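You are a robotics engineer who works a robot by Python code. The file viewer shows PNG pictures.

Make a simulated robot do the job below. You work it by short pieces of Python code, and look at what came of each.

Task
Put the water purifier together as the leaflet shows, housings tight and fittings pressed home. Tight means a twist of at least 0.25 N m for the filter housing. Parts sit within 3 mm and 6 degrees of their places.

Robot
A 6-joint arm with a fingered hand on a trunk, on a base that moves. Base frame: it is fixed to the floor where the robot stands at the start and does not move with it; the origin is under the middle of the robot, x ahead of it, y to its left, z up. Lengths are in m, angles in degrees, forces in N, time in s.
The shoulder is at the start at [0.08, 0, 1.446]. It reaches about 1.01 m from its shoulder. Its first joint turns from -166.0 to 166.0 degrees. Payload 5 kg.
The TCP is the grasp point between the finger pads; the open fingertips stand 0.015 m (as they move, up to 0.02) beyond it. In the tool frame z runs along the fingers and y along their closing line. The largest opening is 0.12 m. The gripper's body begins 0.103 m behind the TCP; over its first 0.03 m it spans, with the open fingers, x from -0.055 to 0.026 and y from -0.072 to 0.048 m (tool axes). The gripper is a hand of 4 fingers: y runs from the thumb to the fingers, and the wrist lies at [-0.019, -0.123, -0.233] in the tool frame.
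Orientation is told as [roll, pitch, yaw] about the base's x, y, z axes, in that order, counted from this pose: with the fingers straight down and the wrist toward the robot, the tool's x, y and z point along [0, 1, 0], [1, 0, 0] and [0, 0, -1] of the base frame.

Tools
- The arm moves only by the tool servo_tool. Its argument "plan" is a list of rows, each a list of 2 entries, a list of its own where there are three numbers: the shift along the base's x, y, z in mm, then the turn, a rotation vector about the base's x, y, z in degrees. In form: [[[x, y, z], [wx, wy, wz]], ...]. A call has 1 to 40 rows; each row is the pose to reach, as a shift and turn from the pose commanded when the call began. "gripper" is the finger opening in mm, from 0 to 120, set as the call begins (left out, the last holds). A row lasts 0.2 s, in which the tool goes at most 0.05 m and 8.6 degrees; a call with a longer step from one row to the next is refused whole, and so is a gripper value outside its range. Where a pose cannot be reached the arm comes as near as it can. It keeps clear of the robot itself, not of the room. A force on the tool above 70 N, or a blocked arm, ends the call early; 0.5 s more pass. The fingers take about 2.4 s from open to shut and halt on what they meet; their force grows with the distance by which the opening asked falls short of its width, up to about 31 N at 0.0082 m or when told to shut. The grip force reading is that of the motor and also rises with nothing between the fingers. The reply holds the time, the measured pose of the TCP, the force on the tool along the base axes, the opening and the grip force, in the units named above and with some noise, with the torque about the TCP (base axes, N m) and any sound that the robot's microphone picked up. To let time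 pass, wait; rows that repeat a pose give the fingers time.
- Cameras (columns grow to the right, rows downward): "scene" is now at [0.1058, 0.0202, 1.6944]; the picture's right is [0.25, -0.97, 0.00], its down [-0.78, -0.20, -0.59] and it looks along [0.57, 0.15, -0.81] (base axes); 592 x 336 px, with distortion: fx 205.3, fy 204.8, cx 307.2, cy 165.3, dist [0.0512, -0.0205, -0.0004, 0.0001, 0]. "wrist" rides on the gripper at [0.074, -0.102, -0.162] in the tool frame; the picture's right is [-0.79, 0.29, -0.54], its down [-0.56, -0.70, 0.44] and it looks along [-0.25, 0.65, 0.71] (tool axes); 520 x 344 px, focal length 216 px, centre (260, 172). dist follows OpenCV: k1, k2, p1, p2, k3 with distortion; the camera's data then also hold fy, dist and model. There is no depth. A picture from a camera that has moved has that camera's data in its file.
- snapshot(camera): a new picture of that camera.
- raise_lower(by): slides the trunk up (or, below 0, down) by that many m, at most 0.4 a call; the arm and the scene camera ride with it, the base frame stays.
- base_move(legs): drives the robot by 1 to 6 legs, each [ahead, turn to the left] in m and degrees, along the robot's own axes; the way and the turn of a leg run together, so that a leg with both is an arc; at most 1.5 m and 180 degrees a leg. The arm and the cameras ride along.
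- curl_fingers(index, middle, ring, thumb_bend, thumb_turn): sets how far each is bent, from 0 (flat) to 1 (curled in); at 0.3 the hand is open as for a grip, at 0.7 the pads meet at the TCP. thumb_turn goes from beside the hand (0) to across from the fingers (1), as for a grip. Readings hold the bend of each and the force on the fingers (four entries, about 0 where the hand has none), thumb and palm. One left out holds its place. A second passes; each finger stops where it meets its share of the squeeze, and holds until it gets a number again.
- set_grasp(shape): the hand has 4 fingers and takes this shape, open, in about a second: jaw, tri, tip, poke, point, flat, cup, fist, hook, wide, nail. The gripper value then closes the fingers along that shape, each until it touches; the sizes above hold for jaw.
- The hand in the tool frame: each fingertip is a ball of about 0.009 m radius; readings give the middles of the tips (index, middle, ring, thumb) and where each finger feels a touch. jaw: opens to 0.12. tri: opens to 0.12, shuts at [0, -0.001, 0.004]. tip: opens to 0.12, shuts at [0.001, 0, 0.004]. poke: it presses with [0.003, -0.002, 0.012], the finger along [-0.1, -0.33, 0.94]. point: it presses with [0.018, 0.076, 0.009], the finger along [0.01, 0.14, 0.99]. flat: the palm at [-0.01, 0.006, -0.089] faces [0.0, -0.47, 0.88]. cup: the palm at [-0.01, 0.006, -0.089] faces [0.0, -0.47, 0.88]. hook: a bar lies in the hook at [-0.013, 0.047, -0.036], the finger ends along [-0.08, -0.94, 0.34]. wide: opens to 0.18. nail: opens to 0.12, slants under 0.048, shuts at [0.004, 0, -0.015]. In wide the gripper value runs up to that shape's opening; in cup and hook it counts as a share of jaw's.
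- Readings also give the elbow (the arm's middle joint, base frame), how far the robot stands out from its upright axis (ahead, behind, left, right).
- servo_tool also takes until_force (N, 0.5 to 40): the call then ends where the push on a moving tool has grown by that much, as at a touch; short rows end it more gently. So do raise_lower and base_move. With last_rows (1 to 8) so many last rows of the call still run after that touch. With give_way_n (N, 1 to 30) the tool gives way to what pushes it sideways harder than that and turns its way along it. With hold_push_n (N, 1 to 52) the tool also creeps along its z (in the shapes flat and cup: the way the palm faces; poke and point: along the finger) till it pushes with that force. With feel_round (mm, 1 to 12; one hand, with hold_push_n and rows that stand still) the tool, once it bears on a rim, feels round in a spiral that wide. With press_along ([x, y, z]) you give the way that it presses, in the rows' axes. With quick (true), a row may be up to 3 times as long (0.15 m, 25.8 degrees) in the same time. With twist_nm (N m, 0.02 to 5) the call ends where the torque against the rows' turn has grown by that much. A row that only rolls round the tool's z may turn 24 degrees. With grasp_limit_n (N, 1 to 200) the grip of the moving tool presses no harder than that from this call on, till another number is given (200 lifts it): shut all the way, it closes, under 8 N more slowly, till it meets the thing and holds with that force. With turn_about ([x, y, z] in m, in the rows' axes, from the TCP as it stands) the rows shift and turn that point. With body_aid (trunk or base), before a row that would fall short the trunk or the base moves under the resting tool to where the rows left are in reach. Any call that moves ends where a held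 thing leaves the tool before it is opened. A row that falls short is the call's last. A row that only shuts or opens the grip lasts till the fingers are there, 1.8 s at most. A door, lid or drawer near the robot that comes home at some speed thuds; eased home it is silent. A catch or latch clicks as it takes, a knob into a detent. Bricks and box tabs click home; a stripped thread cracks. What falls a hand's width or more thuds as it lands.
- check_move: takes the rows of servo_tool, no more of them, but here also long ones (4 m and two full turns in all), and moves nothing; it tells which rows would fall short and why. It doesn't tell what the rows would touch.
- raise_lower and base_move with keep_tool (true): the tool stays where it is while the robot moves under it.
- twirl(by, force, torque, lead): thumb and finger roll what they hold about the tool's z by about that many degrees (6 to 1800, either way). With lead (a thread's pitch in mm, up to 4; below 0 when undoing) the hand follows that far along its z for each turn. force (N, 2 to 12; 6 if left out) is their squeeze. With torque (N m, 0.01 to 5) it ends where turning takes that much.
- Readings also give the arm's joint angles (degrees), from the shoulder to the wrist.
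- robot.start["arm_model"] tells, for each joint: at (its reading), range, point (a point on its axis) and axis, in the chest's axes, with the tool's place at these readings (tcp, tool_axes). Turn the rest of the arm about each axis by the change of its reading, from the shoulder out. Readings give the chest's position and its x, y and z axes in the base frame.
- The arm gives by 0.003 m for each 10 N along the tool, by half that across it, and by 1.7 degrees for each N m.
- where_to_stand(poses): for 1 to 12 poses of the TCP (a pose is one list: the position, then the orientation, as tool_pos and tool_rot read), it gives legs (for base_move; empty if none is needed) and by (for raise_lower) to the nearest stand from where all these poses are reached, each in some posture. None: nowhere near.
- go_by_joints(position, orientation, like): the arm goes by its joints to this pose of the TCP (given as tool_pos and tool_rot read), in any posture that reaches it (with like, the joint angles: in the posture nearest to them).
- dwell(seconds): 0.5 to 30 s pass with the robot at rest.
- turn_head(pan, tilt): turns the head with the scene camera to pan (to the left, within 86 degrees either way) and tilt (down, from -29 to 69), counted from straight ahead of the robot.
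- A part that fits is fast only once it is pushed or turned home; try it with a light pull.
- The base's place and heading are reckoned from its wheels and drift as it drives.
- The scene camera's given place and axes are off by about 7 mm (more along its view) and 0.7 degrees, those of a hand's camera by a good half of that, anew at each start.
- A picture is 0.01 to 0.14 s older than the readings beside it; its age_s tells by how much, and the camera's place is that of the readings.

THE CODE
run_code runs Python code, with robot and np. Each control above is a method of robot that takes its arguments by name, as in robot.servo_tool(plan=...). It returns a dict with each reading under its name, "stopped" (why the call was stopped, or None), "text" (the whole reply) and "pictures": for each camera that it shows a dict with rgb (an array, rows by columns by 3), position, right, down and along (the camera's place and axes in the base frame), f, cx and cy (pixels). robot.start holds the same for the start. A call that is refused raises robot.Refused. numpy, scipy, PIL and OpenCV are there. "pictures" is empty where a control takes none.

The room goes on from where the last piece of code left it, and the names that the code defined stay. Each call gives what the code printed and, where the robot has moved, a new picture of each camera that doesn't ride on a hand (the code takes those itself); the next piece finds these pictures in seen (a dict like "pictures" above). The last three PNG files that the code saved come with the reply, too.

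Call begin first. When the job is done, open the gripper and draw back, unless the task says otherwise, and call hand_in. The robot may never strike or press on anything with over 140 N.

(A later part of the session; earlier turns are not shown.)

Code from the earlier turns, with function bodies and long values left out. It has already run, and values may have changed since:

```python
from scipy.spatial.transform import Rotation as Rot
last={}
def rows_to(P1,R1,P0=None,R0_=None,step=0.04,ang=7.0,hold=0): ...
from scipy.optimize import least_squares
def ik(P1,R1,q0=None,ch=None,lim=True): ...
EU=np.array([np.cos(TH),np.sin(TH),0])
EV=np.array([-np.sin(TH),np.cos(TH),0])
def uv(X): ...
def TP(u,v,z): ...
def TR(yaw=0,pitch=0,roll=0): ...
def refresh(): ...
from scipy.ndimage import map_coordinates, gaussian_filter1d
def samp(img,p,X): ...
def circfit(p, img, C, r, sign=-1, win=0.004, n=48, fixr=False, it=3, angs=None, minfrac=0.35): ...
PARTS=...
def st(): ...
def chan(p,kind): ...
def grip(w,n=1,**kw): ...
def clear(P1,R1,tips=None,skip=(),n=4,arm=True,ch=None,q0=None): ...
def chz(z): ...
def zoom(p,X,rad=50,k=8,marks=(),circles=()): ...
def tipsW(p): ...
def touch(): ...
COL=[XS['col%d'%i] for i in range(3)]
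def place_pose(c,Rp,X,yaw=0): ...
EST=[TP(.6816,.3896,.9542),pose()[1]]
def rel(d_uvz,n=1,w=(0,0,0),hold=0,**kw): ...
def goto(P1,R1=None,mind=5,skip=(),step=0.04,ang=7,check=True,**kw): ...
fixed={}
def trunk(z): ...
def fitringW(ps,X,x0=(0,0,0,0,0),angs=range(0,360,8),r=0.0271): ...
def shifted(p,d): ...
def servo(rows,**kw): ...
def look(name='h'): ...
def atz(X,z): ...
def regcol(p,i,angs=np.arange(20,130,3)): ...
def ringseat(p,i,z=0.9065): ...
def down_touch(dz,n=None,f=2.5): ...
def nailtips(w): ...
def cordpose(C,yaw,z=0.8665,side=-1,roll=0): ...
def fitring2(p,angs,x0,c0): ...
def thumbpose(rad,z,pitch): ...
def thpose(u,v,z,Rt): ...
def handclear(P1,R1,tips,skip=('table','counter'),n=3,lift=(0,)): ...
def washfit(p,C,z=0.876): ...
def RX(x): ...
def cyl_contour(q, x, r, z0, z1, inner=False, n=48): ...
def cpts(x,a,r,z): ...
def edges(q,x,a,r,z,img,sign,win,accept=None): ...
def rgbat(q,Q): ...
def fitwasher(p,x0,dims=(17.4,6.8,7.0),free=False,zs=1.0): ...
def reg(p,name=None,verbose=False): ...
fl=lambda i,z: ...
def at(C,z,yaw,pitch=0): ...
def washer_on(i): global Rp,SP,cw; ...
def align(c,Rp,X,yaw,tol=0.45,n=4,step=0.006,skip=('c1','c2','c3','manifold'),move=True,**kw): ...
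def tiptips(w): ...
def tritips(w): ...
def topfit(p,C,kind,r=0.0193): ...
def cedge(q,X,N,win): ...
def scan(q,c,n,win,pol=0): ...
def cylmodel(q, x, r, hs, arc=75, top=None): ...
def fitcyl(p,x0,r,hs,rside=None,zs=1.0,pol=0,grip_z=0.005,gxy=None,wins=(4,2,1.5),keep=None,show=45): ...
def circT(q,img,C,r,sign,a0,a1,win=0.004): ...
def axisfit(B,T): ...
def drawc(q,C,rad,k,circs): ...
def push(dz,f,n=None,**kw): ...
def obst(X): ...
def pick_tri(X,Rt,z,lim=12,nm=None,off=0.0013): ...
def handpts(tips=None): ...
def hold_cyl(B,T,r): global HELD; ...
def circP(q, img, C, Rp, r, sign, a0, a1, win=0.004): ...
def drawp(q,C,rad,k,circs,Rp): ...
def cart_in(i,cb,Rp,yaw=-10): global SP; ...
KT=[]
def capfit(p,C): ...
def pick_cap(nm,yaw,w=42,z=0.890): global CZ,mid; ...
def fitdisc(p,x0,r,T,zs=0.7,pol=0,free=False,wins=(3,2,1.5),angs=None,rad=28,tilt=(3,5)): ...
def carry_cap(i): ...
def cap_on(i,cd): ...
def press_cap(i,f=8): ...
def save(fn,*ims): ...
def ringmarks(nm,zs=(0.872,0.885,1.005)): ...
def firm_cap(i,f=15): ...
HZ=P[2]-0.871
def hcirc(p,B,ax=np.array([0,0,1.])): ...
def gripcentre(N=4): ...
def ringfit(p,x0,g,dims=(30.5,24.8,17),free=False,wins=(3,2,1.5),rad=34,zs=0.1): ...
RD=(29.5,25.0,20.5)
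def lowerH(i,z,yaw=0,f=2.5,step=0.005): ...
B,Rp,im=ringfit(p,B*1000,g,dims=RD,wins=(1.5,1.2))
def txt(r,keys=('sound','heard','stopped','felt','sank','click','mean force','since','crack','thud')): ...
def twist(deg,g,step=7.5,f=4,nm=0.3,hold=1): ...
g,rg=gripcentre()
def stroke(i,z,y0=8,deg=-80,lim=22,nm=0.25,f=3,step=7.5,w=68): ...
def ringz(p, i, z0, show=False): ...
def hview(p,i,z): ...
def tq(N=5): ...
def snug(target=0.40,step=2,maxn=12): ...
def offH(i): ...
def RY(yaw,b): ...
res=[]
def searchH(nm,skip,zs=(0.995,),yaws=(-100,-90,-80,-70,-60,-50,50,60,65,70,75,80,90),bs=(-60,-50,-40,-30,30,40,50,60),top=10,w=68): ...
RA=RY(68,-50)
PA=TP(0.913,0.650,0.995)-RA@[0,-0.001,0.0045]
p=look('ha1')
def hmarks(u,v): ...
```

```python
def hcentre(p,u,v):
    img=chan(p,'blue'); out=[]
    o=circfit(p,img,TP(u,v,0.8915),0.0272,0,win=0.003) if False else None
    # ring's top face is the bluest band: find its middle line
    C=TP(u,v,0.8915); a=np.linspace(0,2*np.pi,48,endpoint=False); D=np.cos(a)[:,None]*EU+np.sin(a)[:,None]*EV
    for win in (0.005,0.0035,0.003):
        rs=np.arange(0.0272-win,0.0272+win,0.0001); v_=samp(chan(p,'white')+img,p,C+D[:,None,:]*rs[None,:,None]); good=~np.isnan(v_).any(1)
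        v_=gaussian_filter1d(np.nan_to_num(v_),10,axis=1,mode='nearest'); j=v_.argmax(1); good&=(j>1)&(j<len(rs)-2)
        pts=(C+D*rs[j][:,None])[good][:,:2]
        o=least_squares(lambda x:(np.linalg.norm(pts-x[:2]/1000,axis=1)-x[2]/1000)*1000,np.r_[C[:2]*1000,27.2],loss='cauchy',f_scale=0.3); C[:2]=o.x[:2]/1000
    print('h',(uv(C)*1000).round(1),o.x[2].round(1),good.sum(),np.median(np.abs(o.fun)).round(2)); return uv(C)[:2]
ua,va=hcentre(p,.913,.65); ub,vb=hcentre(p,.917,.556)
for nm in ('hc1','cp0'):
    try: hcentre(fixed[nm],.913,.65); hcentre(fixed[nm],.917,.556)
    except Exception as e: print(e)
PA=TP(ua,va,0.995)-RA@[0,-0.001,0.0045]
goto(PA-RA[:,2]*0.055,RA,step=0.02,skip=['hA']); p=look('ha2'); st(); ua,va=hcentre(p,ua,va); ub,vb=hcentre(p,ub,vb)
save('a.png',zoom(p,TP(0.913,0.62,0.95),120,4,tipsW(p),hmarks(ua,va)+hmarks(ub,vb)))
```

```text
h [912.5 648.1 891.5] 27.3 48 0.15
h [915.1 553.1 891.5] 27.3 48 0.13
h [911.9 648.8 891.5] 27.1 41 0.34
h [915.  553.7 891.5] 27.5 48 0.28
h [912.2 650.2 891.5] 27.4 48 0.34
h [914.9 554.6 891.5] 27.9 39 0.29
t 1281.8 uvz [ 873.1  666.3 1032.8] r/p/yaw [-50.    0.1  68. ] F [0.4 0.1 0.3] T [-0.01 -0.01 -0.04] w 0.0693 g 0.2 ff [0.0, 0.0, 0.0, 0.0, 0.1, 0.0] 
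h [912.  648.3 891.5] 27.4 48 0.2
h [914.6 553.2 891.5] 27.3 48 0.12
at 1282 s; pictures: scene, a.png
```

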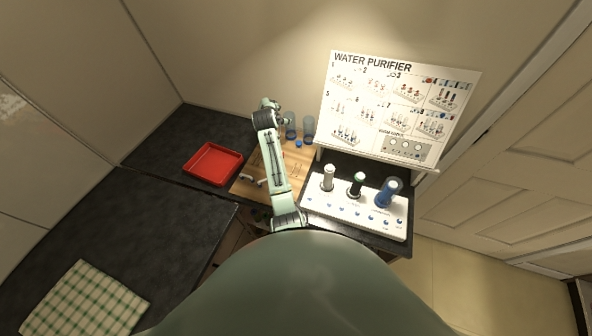

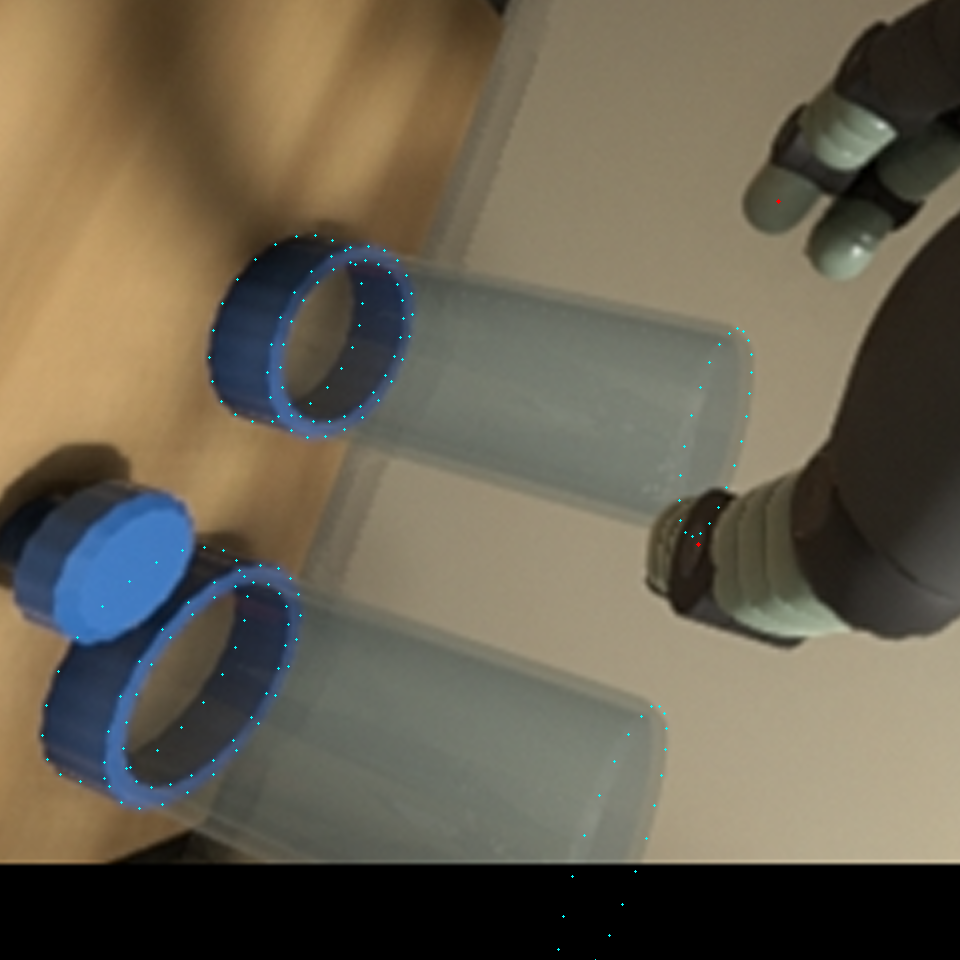

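```python
PARTS['hA']=(ua,va,0.0305,1.015); PARTS['hB']=(ub,vb,0.0305,1.015)
def pickH_lean(nm,Rt,z=0.993,lim=18):
    u,v=PARTS[nm][:2]; Pt=TP(u,v,z)-Rt@[0,-0.0015,0.0045]
    print(clear(Pt,Rt,skip=[nm],n=4))
    r=servo(rows_to(Pt,Rt,EST[0],EST[1],step=0.005,hold=1),until_force=2); refresh(); st(); assert not r['stopped']
    for k in range(2):
        p=look(); u2,v2=hcentre(p,u,v); Pt=TP(u2,v2,z)-Rt@[0,-0.0015,0.0045]; d=uv(Pt-EST[0])*1000; print(d.round(1))
        if np.hypot(d[0],d[1])<0.9: break
        rel((d[0],d[1],0),1,hold=1); refresh()
    a=zoom(p,TP(u,v,0.95),120,3,tipsW(p),hmarks(u2,v2))
    grip(0,1,grasp_limit_n=lim); refresh(); st(); print(last['fingertips'],touch())
    p=look(); save('a.png',a,zoom(p,TP(u,v,0.95),120,3,tipsW(p),hmarks(u2,v2)))
    P,R=p['tool']; return R.T@(TP(u2,v2,0.871)-P),R.T@np.array([0,0,-1.])
Bl,axl=pickH_lean('hA',RA)
```

```text
([(17, 'hB', 'thumb'), (18, 'wall', 'f1'), (48, 'tapE', 'fore'), (48, 'tapH', 'fore')], array([-12.,  27.,   0.,  88.,  -9., -56., -54.]))
t 1284.9 uvz [907.4 651.4 996. ] r/p/yaw [-50.    0.1  68. ] F [ 0.1 -0.   0. ] T [ 0.02 -0.    0.02] w 0.0693 g 0.1 ff [0.0, 0.0, 0.1, 0.0, 0.0, 0.0] 
h [912.8 647.8 891.5] 27.5 48 0.2
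[ 2.  -0.6  0.2]
h [912.8 648.  891.5] 27.5 48 0.17
[ 0.3 -0.3 -0.6]
t 1287.8 uvz [910.  651.3 996.4] r/p/yaw [-50.    0.2  68. ] F [ 0.1 -0.4 -0.3] T [-0.02 -0.01 -0.02] w 0.0494 g 18.1 ff [8.8, 8.2, 0.1, 0.0, 16.8, 0.0] 
[[0.011, 0.0328, 0.0046], [-0.0121, 0.0319, 0.0045], [-0.033, -0.008, -0.0736], [-0.0005, -0.0375, 0.0027]] ['touch: [[0.0097, 0.0277, 0.0064], [-0.0107, 0.026, 0.0033], -, [0.0005, -0.0305, 0.0018]]']
at 1288 s; pictures: scene, a.png
```

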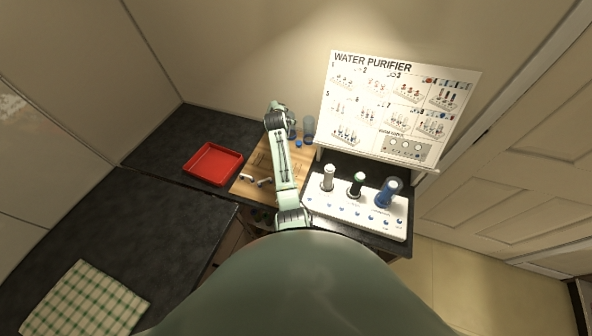

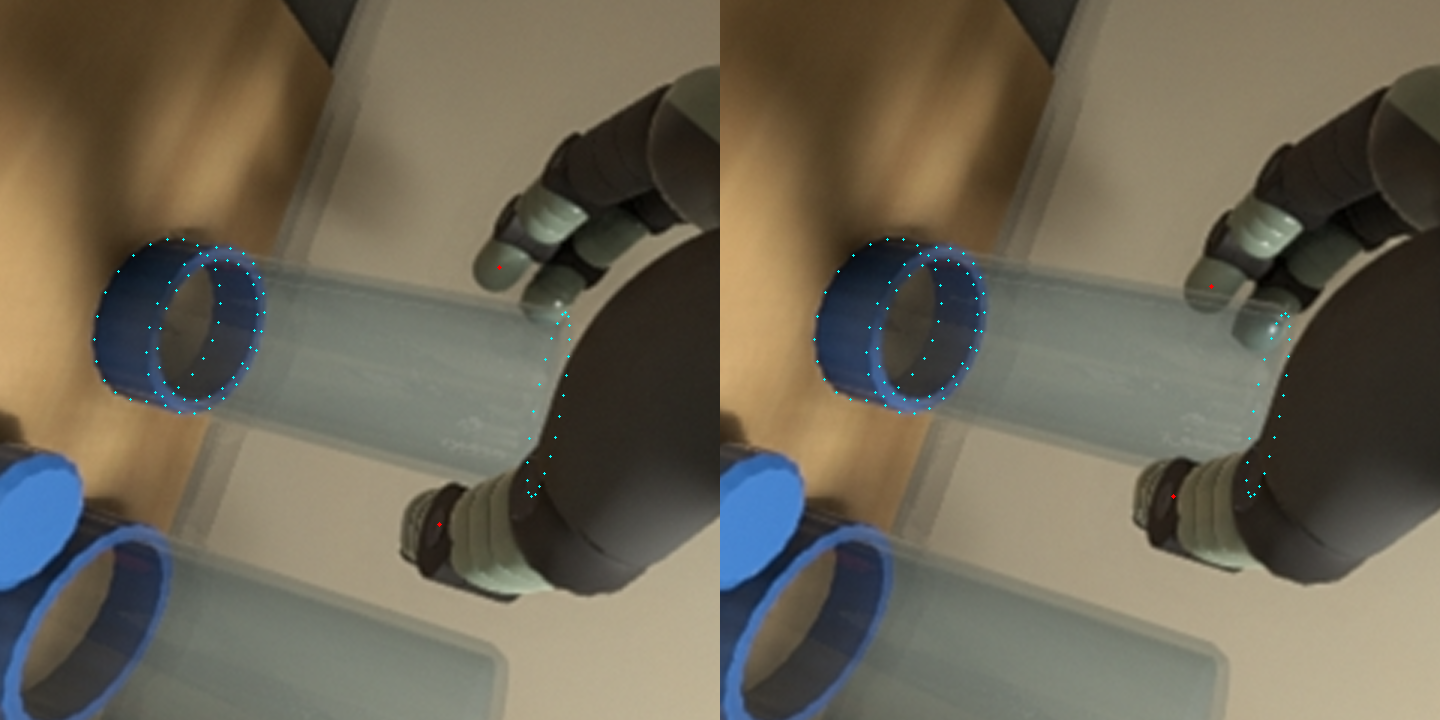

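```python
def shiftH(nm,Bl,u,v,via=None,lift=0.015):
    R=EST[1].copy(); PARTS.pop(nm); z0=EST[0][2]
    rel((-2,0,lift*1000),3,hold=1); refresh(); st()
    for w in (via or [])+[(u,v)]:
        Pt=TP(w[0],w[1],0.871+lift)-R@Bl; goto(Pt,R,step=0.015)
    p=look(); P,R_=p['tool']; b=uv(P+R_@Bl); print('bottom',b*1000)
    a=zoom(p,TP(u,v,0.95),120,3,[],[(atz(TP(b[0],b[1],0),b[2]+h),r) for h,r in ((0,.0295),(.0205,.0295),(.143,.0275))])
    down_touch(lift*1000+5,10,f=2); 
    grip(68); refresh(); p=look(); u2,v2=hcentre(p,u,v); PARTS[nm]=(u2,v2,0.0305,1.015)
    save('a.png',a,zoom(p,TP(u,v,0.95),120,3,tipsW(p),hmarks(u2,v2)))
shiftH('hA',Bl,0.83,0.705)
```

```text
t 1289.3 uvz [ 907.1  651.1 1010.6] r/p/yaw [-50.1   0.1  68.1] F [ 0.2  0.2 -1. ] T [-0.01 -0.    0.02] w 0.0493 g 18.2 ff [8.7, 8.3, 0.0, 0.1, 16.5, 0.0] 
bottom [831.0877 705.3658 886.5379]
t 1294.4 uvz [827.  709.5 996.3] r/p/yaw [-49.9   0.1  68. ] F [ 0.3 -0.2  0.6] T [ 0.01  0.03 -0.01] w 0.0492 g 17.9 ff [8.6, 8.4, 0.1, 0.1, 17.2, 0.0] 
['touch: [[0.0103, 0.0274, 0.005], [-0.0108, 0.026, 0.0033], -, [0.0005, -0.0304, 0.0022]]']
h [829.8 704.2 891.5] 27.2 48 0.12
at 1296 s; pictures: scene, a.png
```

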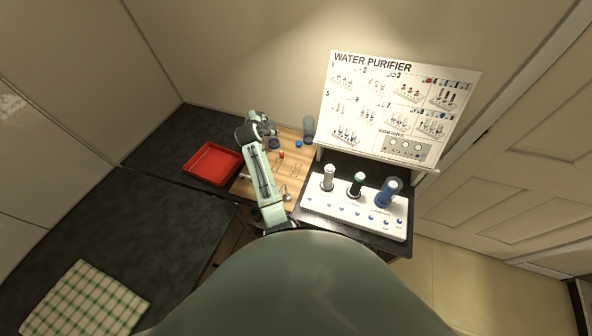

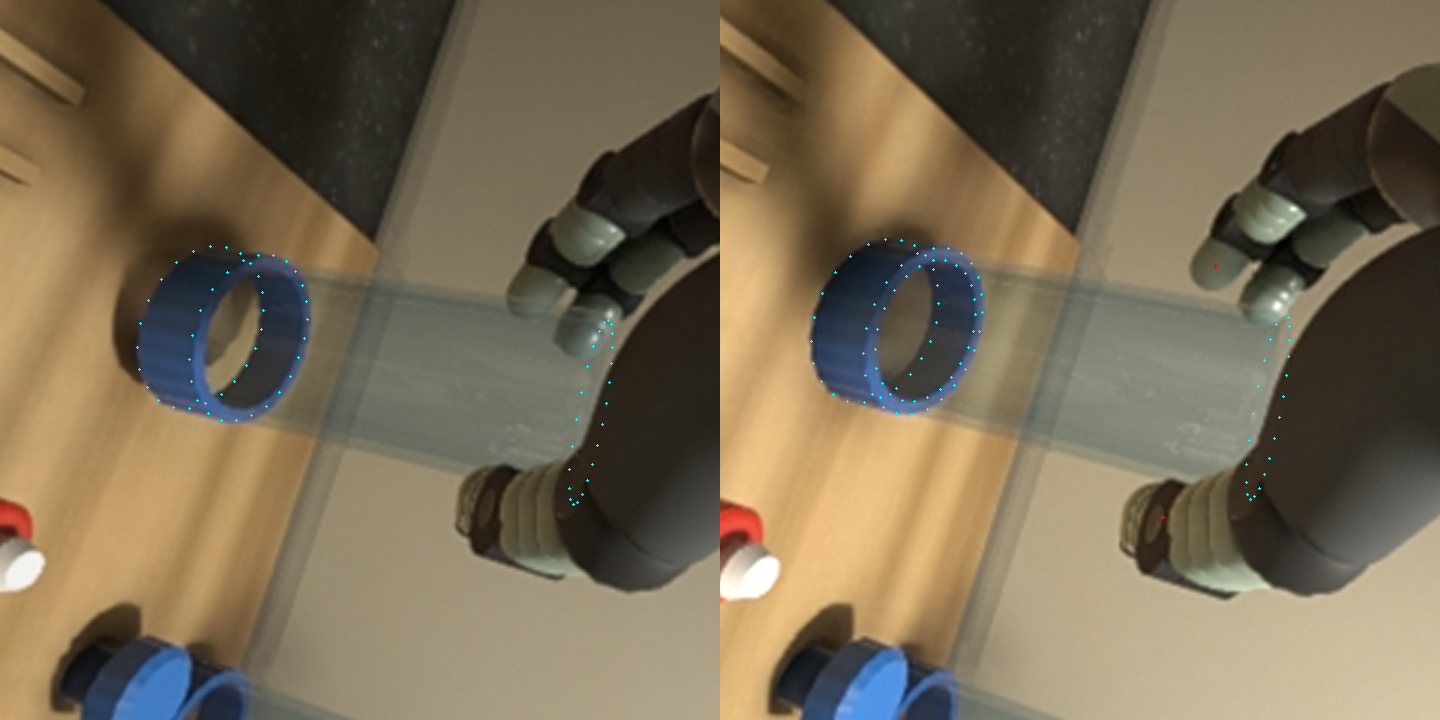

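```python
def pickH(nm,yaw=10,z=0.985,lim=18):
    global HZ
    u,v=PARTS[nm][:2]; Rt=TR(yaw); off=np.array([0,-0.002,0])
    Pt=TP(u,v,z)-Rt@off
    goto(Pt+[0,0,0.055],Rt,step=0.02,skip=[nm]); p=look(); u,v=hcentre(p,u,v); Pt=TP(u,v,z)-Rt@off
    r=servo(rows_to(Pt,Rt,EST[0],EST[1],step=0.006,hold=1),until_force=2); refresh(); st(); assert not r['stopped']
    for k in range(3):
        p=look(); u2,v2=hcentre(p,u,v); Pt=TP(u2,v2,z)-Rt@off; d=uv(Pt-EST[0])*1000; print(d.round(1))
        if np.hypot(d[0],d[1])<0.9 or k==2: break
        rel((d[0],d[1],0),1,hold=1); refresh()
    a=zoom(p,TP(u,v,0.95),110,3,tipsW(p),hmarks(u2,v2))
    grip(0,1,grasp_limit_n=lim); refresh(); st(); print(last['fingertips'],touch())
    p=look(); HZ=p['tool'][0][2]-0.871; save('a.png',a,zoom(p,TP(u,v,0.95),110,3,tipsW(p),hmarks(u2,v2)))
grip(76); refresh()
goto(EST[0]+TP(-0.02,0.008,0.075),step=0.015,skip=['hA']); trunk(1.44)
goto(TP(0.82,0.705,1.07),TR(10),step=0.03)
print(clear(TP(0.83,0.704,0.985),TR(10),skip=['hA']))
pickH('hA')
```

```text
([(65, 'wall', 'f1'), (70, 'red', 'thumb'), (82, 'tapE', 'upper'), (82, 'tapH', 'upper')], array([-17.,  33.,   0.,  80., -16., -80.,  25.]))
h [828.3 705.6 891.5] 27.3 48 0.07
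t 1309.6 uvz [830.2 705.9 984.2] r/p/yaw [ 0.3 -0.1 10. ] F [-0.5  0.1  0.2] T [0.03 0.   0.03] w 0.0737 g 0.1 ff [0.1, 0.0, 0.1, 0.1, 0.1, 0.0] 
h [828.5 705.2 891.5] 27.3 48 0.12
[ 0.1 -0.   0.7]
t 1311.6 uvz [830.2 705.9 983.9] r/p/yaw [ 0.3 -0.1 10. ] F [-0.3 -0.  -0.1] T [-0.    0.01  0.02] w 0.0483 g 18.3 ff [7.9, 8.5, 0.0, 0.0, 16.6, 0.1] 
[[0.0119, 0.0324, 0.0045], [-0.011, 0.0329, 0.0041], [-0.0322, -0.0075, -0.0729], [0.0002, -0.0365, 0.0025]] ['touch: [[0.009, 0.0254, 0.0046], [-0.009, 0.0271, 0.0039], -, [-0.0004, -0.0291, 0.003]]']
at 1312 s; pictures: scene, a.png
```

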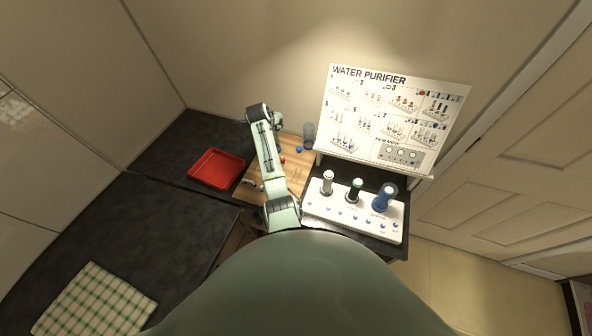

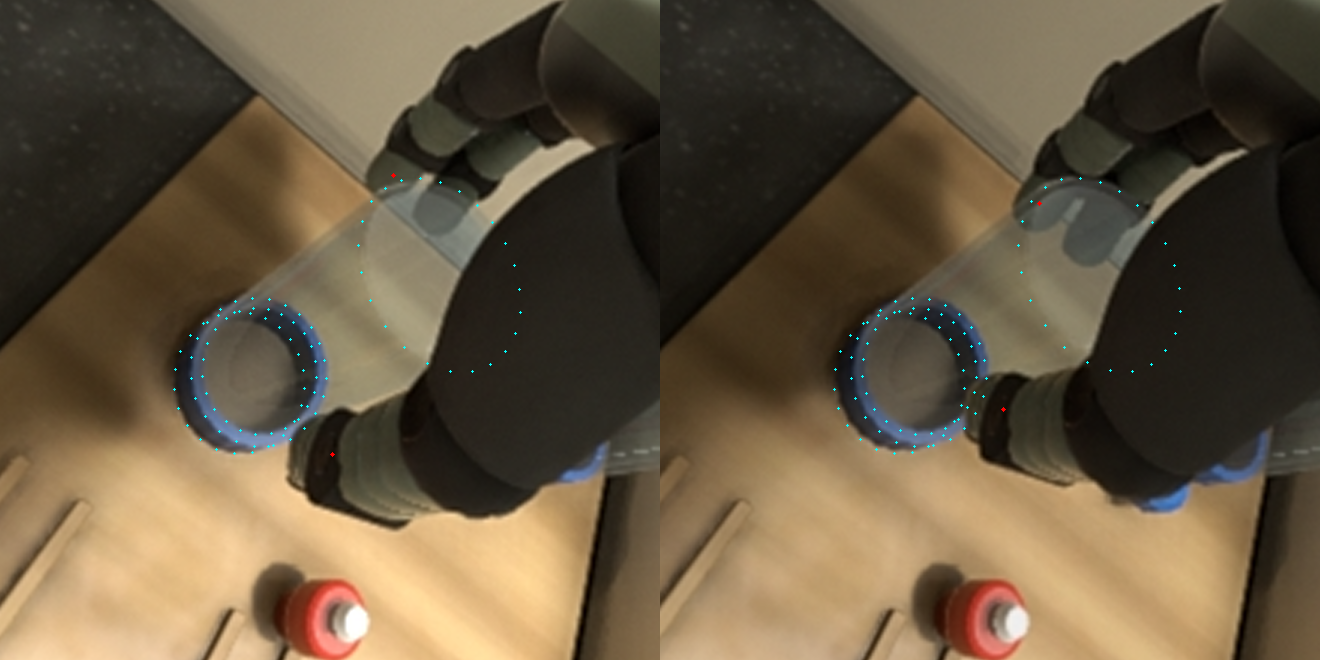

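```python
def carryH(nm,i):
    global g,B,Rp
    PARTS.pop(nm)
    rel((0,0,30),4,hold=1); refresh(); st()
    goto(atz(EST[0],1.08),step=0.025); hold_cyl(np.array([0,0,HZ]),np.array([0,0,-0.02]),0.031)
    goto(TP(0.72,0.64,1.13),step=0.025); trunk(1.555)
    goto(TP(0.68,0.56,1.18),TR(10),step=0.025)
    goto(TP(0.655,uv(COL[i])[1]+0.05,1.18),TR(0),step=0.025)
    g,rg=gripcentre(); print(g,rg)
    p=look('hh'); B,Rp,im=ringfit(p,[g[0]*1000,g[1]*1000,HZ*1000],g,dims=RD)
    save('a.png',im,p['rgb'])
carryH('hA',1)
```

```text
t 1313.5 uvz [ 831.1  704.6 1016.2] r/p/yaw [ 0.3 -0.1 10. ] F [ 0.2 -0.1 -0.8] T [-0.03 -0.04 -0.03] w 0.048 g 17.9 ff [8.0, 8.6, 0.0, 0.1, 16.5, 0.1] 
[-0.0014  0.0001  0.0044] 0.03453390697813843
ring [ -0.01  -0.46 113.07  29.6   25.02  20.5 ] tilt [ 0.28  0.73 -0.  ] 162 0.21
at 1328 s; pictures: scene, a.png
```

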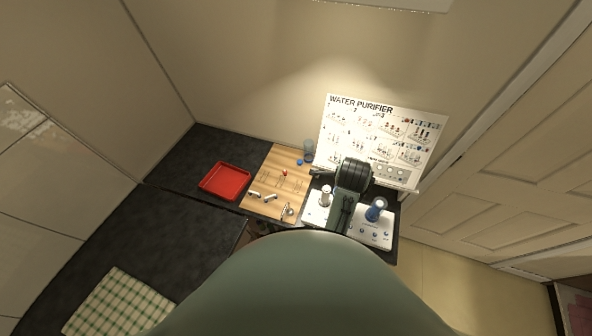

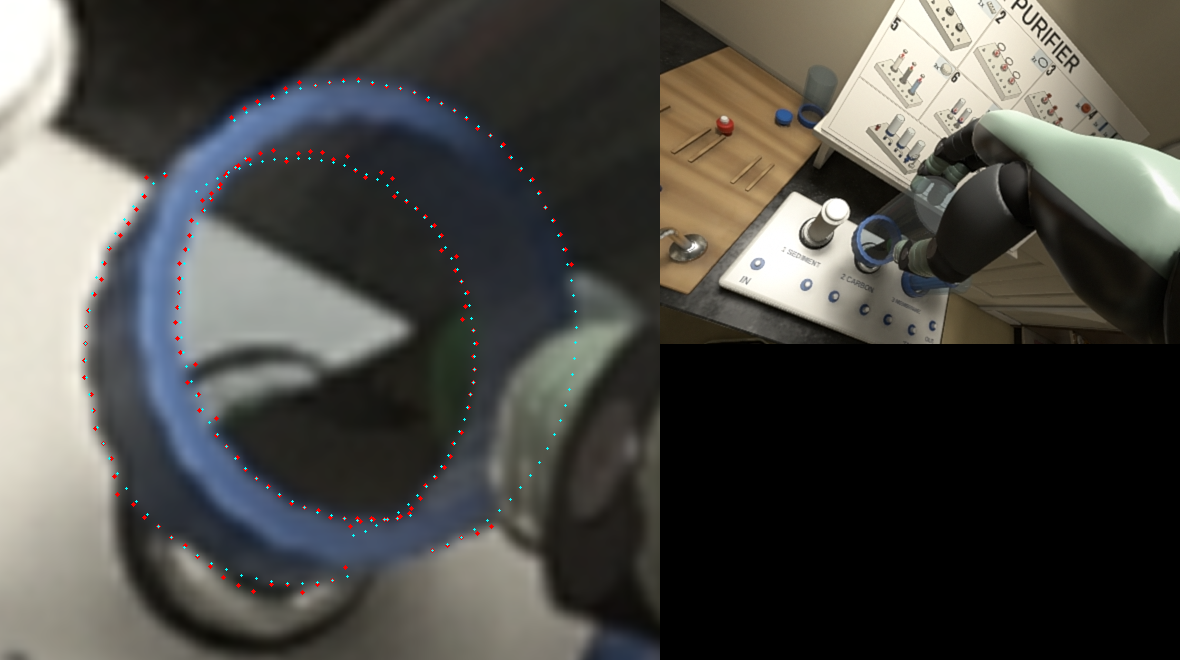

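```python
def overH(i,yaw=0):
    global B,Rp,g
    g2,_=gripcentre(6); g=(g+g2)/2; g[:2]=0.7*g[:2]+0.3*B[:2]; Rp=axisfit(B,g)[0]; print(g,axisfit(B,g)[1])
    sk=['k%d'%(i+1),'c%d'%(i+1)]
    p=align(B,Rp,atz(KT[i],1.058),yaw,tol=0.8,n=2,step=0.02,skip=sk); st()
    Pt,Rt=place_pose(B,Rp,atz(KT[i],1.01),yaw)
    r=servo(rows_to(Pt,Rt,EST[0],EST[1],step=0.004,hold=1),until_force=2); refresh(); st(); assert not r['stopped']
    p=reg(look()); P,R=p['tool']; print(uv(P+R@B-KT[i])*1000); a=zoom(p,atz(KT[i],1.0),50,6,[],[(KT[i],.019),(atz(KT[i],1.01),.025)])
    lowerH(i,0.965,yaw); p=reg(look()); P,R=p['tool']; print(uv(P+R@B-COL[i])*1000)
    lowerH(i,0.929,yaw)
    p=align(B,Rp,atz(COL[i],0.929),yaw,move=False); st()
    save('a.png',a,zoom(p,COL[i],36,9,[],[(COL[i],.0244),(atz(COL[i],0.906),.0294),(p['tool'][0]+p['tool'][1]@B,.0295)]))
overH(1)
```

```text
[-0.001  -0.0002  0.0045] [ 0.1482  0.517  -0.    ]
 off [ 0.35  0.79 -0.23]
 off [-0.54  0.38  0.19]
t 1333.3 uvz [ 681.5  282.3 1171.7] r/p/yaw [-0.5 -0.2 -0.2] F [ 0.   0.1 -1. ] T [-0.01  0.01 -0.02] w 0.0471 g 17.4 ff [9.0, 8.6, 0.0, 0.0, 16.4, 0.0] 
t 1336.8 uvz [ 682.6  278.6 1124.2] r/p/yaw [-0.5 -0.2  0.3] F [-0.  -0.  -1.1] T [-0.01  0.02 -0.02] w 0.0471 g 18.0 ff [8.9, 8.9, 0.0, 0.0, 16.6, 0.0] 
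[  1.0563  -2.3078 -18.6411]
([(35, 'leaflet', 'f1'), (48, 'k3', 'held')], array([ 29.,  -2.,   0., 128.,   5., -89.,  -8.]))
t 1339.7 uvz [ 682.3  282.  1078.3] r/p/yaw [-0.5  0.  -0.1] F [-0.1  0.2 -0.8] T [ 0.01 -0.02 -0.02] w 0.0472 g 17.9 ff [9.4, 9.3, 0.1, 0.0, 17.2, 0.0] 
[ 0.1357  0.7875 46.0441]
([(24, 'leaflet', 'f1'), (38, 'k3', 'f2')], array([ 29.,  -5.,   0., 124.,   5., -82.,  -9.]))
t 1342.5 uvz [ 682.7  281.8 1040.4] r/p/yaw [-0.5  0.  -0.1] F [ 0.1 -0.4 -1. ] T [-0.01  0.01  0.02] w 0.0475 g 18.1 ff [8.4, 10.4, 0.0, 0.0, 17.5, 0.0] 
 off [ 0.26  0.9  -1.12]
 off [ 0.25  0.77 -1.31]
 off [-0.31 -0.46 -1.49]
 off [-0.59  0.42 -0.64]
t 1345.5 uvz [ 682.2  281.5 1042.1] r/p/yaw [-0.5  0.  -0.1] F [ 0.  -0.2 -1. ] T [0.05 0.01 0.  ] w 0.0475 g 17.9 ff [8.1, 10.0, 0.0, 0.1, 17.3, 0.0]
at 1346 s; pictures: scene, a.png
```

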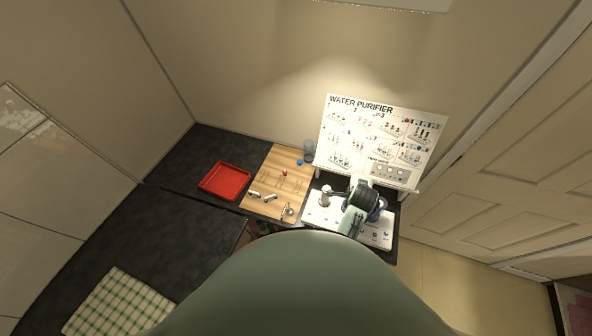

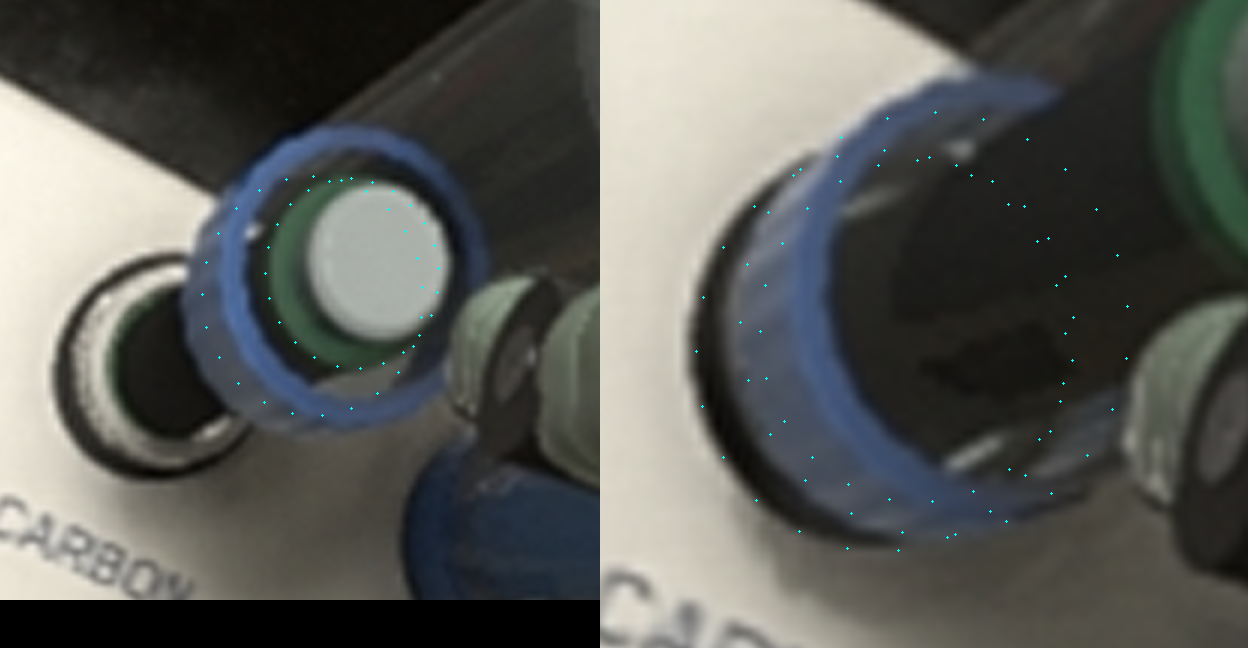

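```python
p=reg(look()); B2,Rp2,im=ringfit(p,B*1000,g,dims=RD,wins=(2.5,1.5,1.2)); P,R=p['tool']; print(uv(P+R@B2-COL[1])*1000, uv(P+R@B-COL[1])*1000)
save('a.png',im,zoom(p,COL[1],36,9,[],[(P+R@B2,.0295)]))
```

```text
ring [  0.32  -1.25 113.02  29.82  24.79  20.51] tilt [ 0.57  0.69 -0.  ] 137 0.31
[-1.3836  0.7944  9.5244] [-0.5903  0.4661  9.472 ]
at 1346 s; pictures: a.png
```

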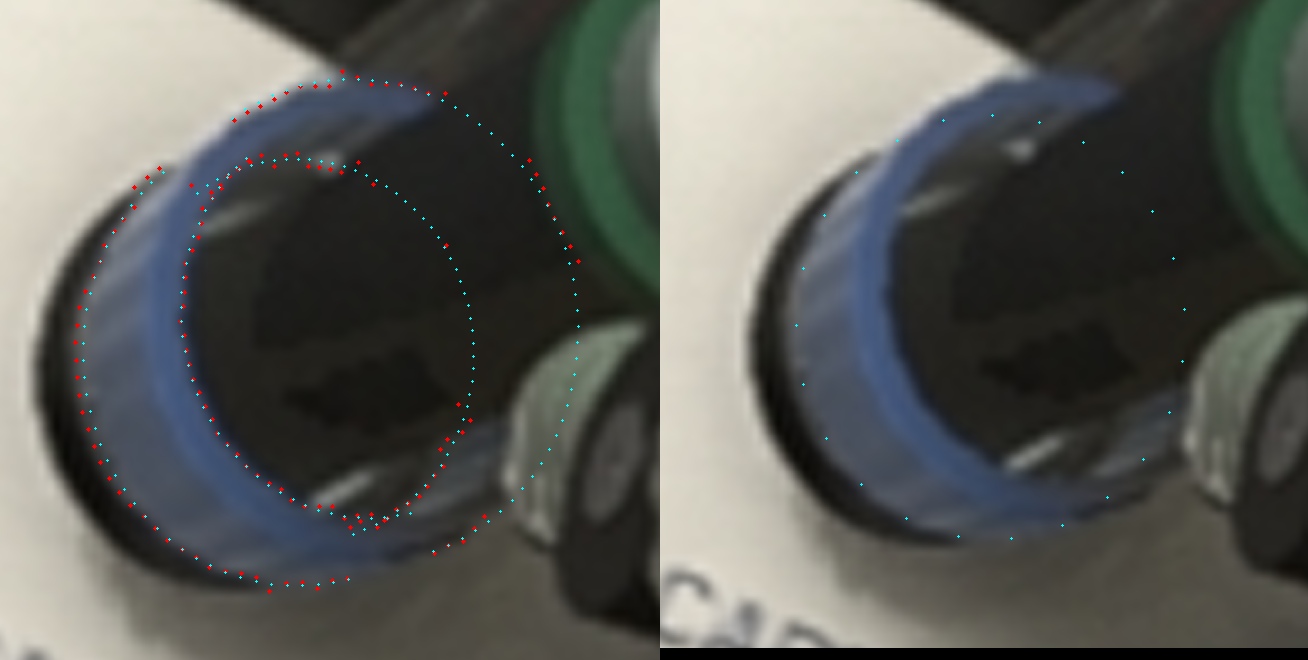

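```python
i=1; B=(B+B2)/2
rel((0.8,-0.6,0),1,hold=1); refresh()
def startH(i):
    global g
    r=down_touch(24,16,f=3); p=reg(look()); P,R=p['tool']; print(uv(P+R@B-COL[i])*1000)
    r=servo([[[0,0,0],[0,0,0]]]*6,hold_push_n=4); txt(r); refresh(); st()
    p=reg(look()); P,R=p['tool']; print(uv(P+R@B-COL[i])*1000, ringz(p,i,0.917)); a=hview(p,i,0.917)
    g,rg=gripcentre()
    r=twist(-35,g,f=4,nm=0.2); p=reg(look()); print(ringz(p,i,0.917))
    save('a.png',a,hview(p,i,0.917))
startH(1)
```

```text
t 1349.6 uvz [ 683.8  281.6 1031. ] r/p/yaw [-0.5  0.  -0.1] F [-2.4  0.5 -1.2] T [ 0.01 -0.03 -0.02] w 0.048 g 18.1 ff [7.9, 8.9, 0.0, 0.0, 18.2, 0.1] 
['touch: [[0.0093, 0.0258, 0.0054], [-0.0094, 0.0258, 0.005], -, [-0.0002, -0.0297, 0.0037]]']
[ 0.0189 -0.2507 -1.2503]
['mean force: [-2.05, 0.71, 2.66]']
t 1351.5 uvz [ 683.6  281.5 1030.7] r/p/yaw [-0.4 -0.2 -0.2] F [-1.2 -0.2  2.5] T [-0.01 -0.04  0.03] w 0.0482 g 17.4 ff [8.8, 9.0, 0.1, 0.0, 17.7, 0.0] 
[-0.0533 -0.4008 -1.5489] (np.float64(917.8), np.float64(0.09))
[]
t 1355.4 uvz [ 683.6  281.  1030.6] r/p/yaw [ -0.5  -0.4 -34.7] F [-1.9 -0.9  3.2] T [ 0.    0.04 -0.01] w 0.0476 g 18.1 ff [8.6, 8.8, 0.0, 0.0, 17.3, 0.1] 
(np.float64(917.5), np.float64(0.11))
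at 1355 s; pictures: scene, a.png
```

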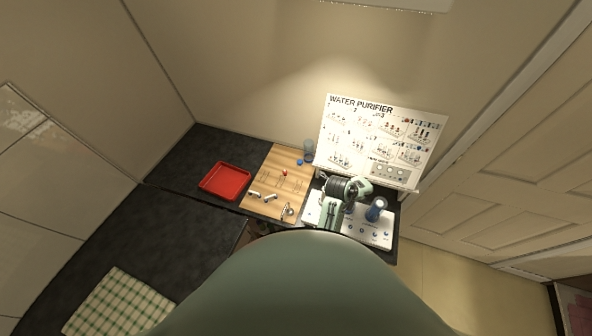

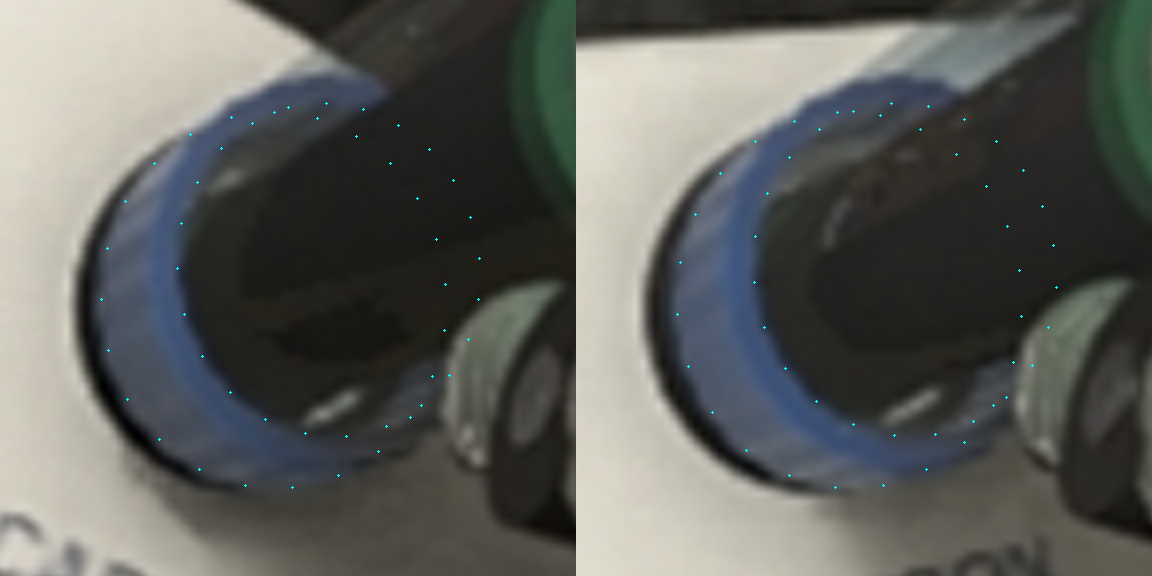

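```python
r=twist(-35,g,f=4,nm=0.2); HELD=[]
AXC=EST[0]+EST[1]@g; print(uv(AXC)); AXC=(atz(AXC,0)+atz(COL[1],0))/2
zz=(917,0)
def strokes(i,n,z,step=7.5,y0=8,deg=-80):
    global zz
    ims=[]
    for k in range(n):
        r=stroke(i,z,step=step,nm=0.22,y0=y0,deg=deg)
        p=reg(look()); zz=ringz(p,i,zz[0]/1000); print(zz); ims.append(hview(p,i,zz[0]/1000))
        if r['stopped'] or last['torque'][2]>0.15: break
    save('a.png',*ims[-2:])
strokes(1,4,1.028)
```

```text
[]
t 1357.4 uvz [ 682.1  278.9 1029.2] r/p/yaw [ -0.8  -0.4 -70. ] F [-2.3  0.8  1. ] T [-0.01 -0.02  0.01] w 0.0474 g 17.7 ff [8.2, 8.9, 0.0, 0.1, 18.1, 0.0] 
[0.6813 0.2793 1.0252]
grip [ 0.8 -0.8  4.2] 35.3 axis [ 681.9  280.7 1024.4] F [ 3.2 -1.4 -0.3]
[]
t 1372.0 uvz [ 680.8  280.2 1028.8] r/p/yaw [  0.5  -0.1 -71.7] F [ 2.6 -2.1  3.9] T [-0.06  0.04  0.03] w 0.0474 g 22.3 ff [11.6, 11.5, 0.0, 0.1, 20.4, 0.0] 
  dz 0.2 tips z [0.0049 0.0054 0.0039]
(np.float64(916.5), np.float64(0.11))
grip [-0.1  0.6  4.2] 34.3 axis [ 681.9  280.2 1021.2] F [ 0.2  1.2 -0.5]
[]
t 1388.2 uvz [ 681.8  280.2 1026. ] r/p/yaw [ -0.2   0.  -72. ] F [2.2 0.7 2.7] T [-0.03 -0.06  0.07] w 0.0473 g 22.3 ff [11.7, 10.1, 0.1, 0.1, 21.5, 0.0] 
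  dz 0.6 tips z [0.005  0.004  0.0025]
(np.float64(916.6), np.float64(0.2))
grip [ 0.9 -0.1  4.2] 35.4 axis [ 682.1  281.1 1023.4] F [-0.5 -0.3  0. ]
[]
t 1403.5 uvz [ 680.8  279.9 1026.8] r/p/yaw [  0.1  -0.2 -72.3] F [ 0.6 -2.2  2.5] T [-0.09  0.01  0.02] w 0.0468 g 22.4 ff [13.2, 11.0, 0.1, 0.1, 21.6, 0.0] 
  dz -0.9 tips z [0.0053 0.005  0.0028]
(np.float64(915.5), np.float64(0.11))
grip [-0.9 -2.   3.3] 34.8 axis [ 682.2  279.8 1024.3] F [1.3 0.8 0.4]
[]
t 1419.5 uvz [ 684.5  279.1 1027.9] r/p/yaw [ -0.1  -0.1 -72.4] F [1.  2.1 2.8] T [-0.03 -0.02  0.1 ] w 0.0455 g 22.0 ff [11.3, 11.1, 0.1, 0.1, 22.0, 0.0] 
  dz 0.3 tips z [0.0055 0.0041 0.0031]
(np.float64(915.5), np.float64(0.2))
at 1421 s; pictures: scene, a.png
```

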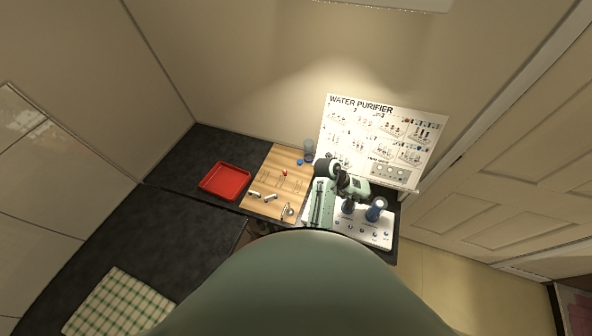

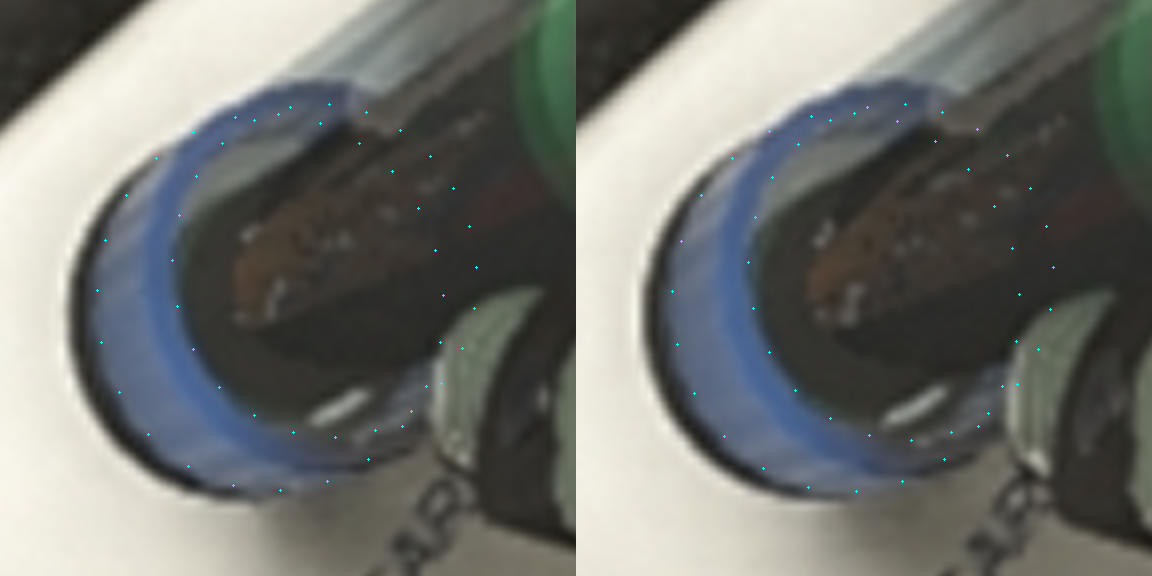

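```python
AXC=TP(0.6821,0.2802,0)
strokes(1,6,1.025)
```

```text
grip [ 0.8 -1.   4. ] 35.0 axis [ 680.7  280.3 1020. ] F [-0.4  1.1 -0.1]
[]
t 1435.0 uvz [ 680.9  278.3 1022.7] r/p/yaw [  0.5  -0.2 -72.3] F [0.4 0.3 2.6] T [ 0.06 -0.01 -0.01] w 0.0476 g 22.0 ff [11.0, 10.8, 0.0, 0.0, 21.6, 0.0] 
  dz -1.2 tips z [0.0049 0.0041 0.0041]
(np.float64(914.7), np.float64(0.11))
grip [-2.3 -1.   4.4] 35.2 axis [ 682.6  279.  1019.4] F [0.2 0.1 0.6]
[]
t 1450.7 uvz [ 684.9  279.  1022.9] r/p/yaw [ -0.1   0.1 -71.9] F [-0.6  0.8  3.2] T [0.01 0.05 0.03] w 0.0466 g 21.8 ff [10.8, 12.3, 0.1, 0.0, 22.0, 0.1] 
  dz -1.0 tips z [0.0041 0.0054 0.0027]
(np.float64(914.0), np.float64(0.2))
grip [ 1.9 -1.4  3.9] 34.3 axis [ 681.   281.4 1021.8] F [-0.9 -1.2 -0.6]
[]
t 1466.2 uvz [ 681.4  278.7 1025.8] r/p/yaw [  0.2  -0.2 -72.4] F [ 3.6 -2.   2. ] T [-0.05 -0.01  0.04] w 0.047 g 22.0 ff [11.9, 11.7, 0.0, 0.1, 20.6, 0.0] 
  dz 0.1 tips z [0.0056 0.0051 0.0027]
(np.float64(912.6), np.float64(0.15))
grip [-1.3 -0.7  4.4] 35.3 axis [ 682.3  279.2 1018.8] F [ 0.2 -0.5 -0.7]
[]
t 1482.6 uvz [ 682.5  278.5 1022. ] r/p/yaw [ -0.2   0.1 -71.8] F [-1.8  3.3  1.9] T [0.06 0.03 0.03] w 0.0474 g 22.2 ff [9.9, 10.0, 0.0, 0.0, 23.0, 0.1] 
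  dz -1.2 tips z [0.0041 0.0052 0.0028]
(np.float64(911.9), np.float64(0.1))
grip [-1.3 -1.9  4. ] 34.7 axis [ 681.8  278.8 1021.2] F [-1.5  0.3  0.6]
[]
t 1499.3 uvz [ 682.2  277.3 1024.6] r/p/yaw [  0.3  -0.1 -72. ] F [-3.   3.   1.7] T [ 0.08 -0.01  0.06] w 0.0464 g 22.0 ff [9.8, 10.3, 0.0, 0.1, 23.1, 0.1] 
  dz -0.7 tips z [0.004  0.0039 0.003 ]
(np.float64(911.8), np.float64(0.19))
grip [-0.7 -2.6  4.3] 35.4 axis [ 681.3  279.8 1022.1] F [0.7 1.2 0.3]
[]
t 1516.6 uvz [ 683.   277.9 1025.1] r/p/yaw [  0.1   0.  -72.2] F [-1.4  3.8  1.7] T [ 0.08 -0.    0.06] w 0.0471 g 22.2 ff [9.7, 9.4, 0.0, 0.0, 22.9, 0.0] 
  dz -1.3 tips z [0.0043 0.0044 0.004 ]
(np.float64(910.6), np.float64(0.2))
at 1518 s; pictures: scene, a.png
```

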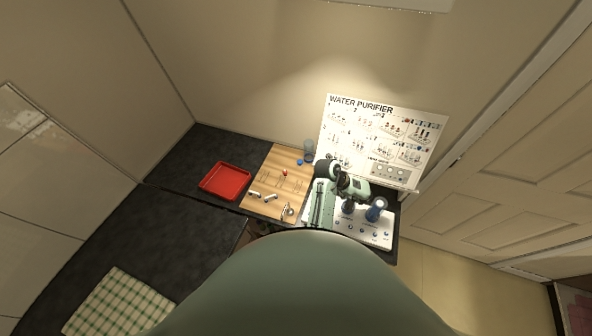

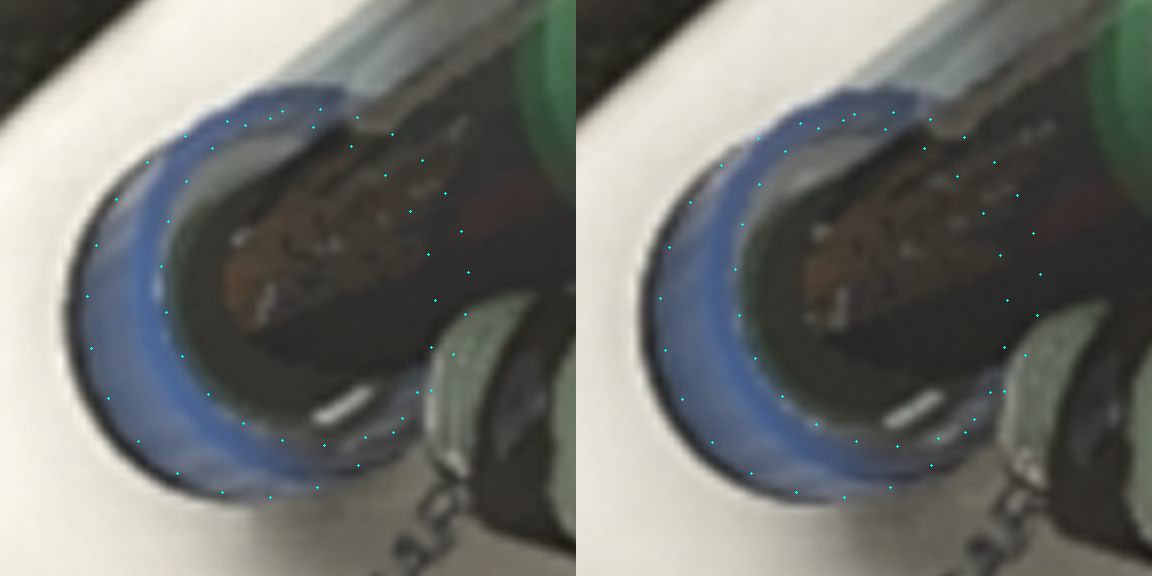

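```python
strokes(1,5,1.023,step=5)
print(tq().round(3))
```

```text
grip [ 0.8 -1.4  4.4] 34.7 axis [ 681.2  280.9 1018.2] F [-0.8 -0.2 -0.1]
[]
t 1533.7 uvz [ 681.1  277.8 1021.1] r/p/yaw [ -0.   -0.3 -71.7] F [ 1.  -0.8  3.4] T [ 0.01 -0.01 -0.03] w 0.0459 g 22.5 ff [11.1, 11.7, 0.0, 0.0, 21.2, 0.0] 
  dz -1.5 tips z [0.0054 0.004  0.0044]
(np.float64(910.6), np.float64(0.16))
grip [-0.7 -2.1  4.4] 34.5 axis [ 680.1  280.8 1018.2] F [-1.2  0.1  0.1]
[]
t 1550.0 uvz [ 682.1  278.7 1021.3] r/p/yaw [  0.    0.2 -72.2] F [0.1 0.1 2.6] T [0.01 0.   0.04] w 0.0478 g 21.9 ff [11.2, 11.4, 0.0, 0.0, 21.3, 0.0] 
  dz -1.3 tips z [0.0043 0.0045 0.0023]
(np.float64(910.6), np.float64(0.25))
grip [-2.8 -1.   4.4] 35.0 axis [ 682.6  279.2 1019.2] F [ 0.3 -1.  -0.2]
['stopped in row 11: the torque grew by the amount asked; the commanded pose is now the measured one']
t 1566.3 uvz [ 682.8  279.7 1021.6] r/p/yaw [  0.2  -0.1 -39.5] F [-2.3 -1.   0.4] T [0.05 0.03 0.24] w 0.0462 g 21.9 ff [10.7, 10.4, 0.0, 0.1, 21.6, 0.0] 
  dz -2.0 tips z [0.004  0.0043 0.0028]
(np.float64(910.3), np.float64(0.21))
[-0.     0.032  0.362 -2.607 -1.648  0.68 ]
at 1570 s; pictures: scene, a.png
```

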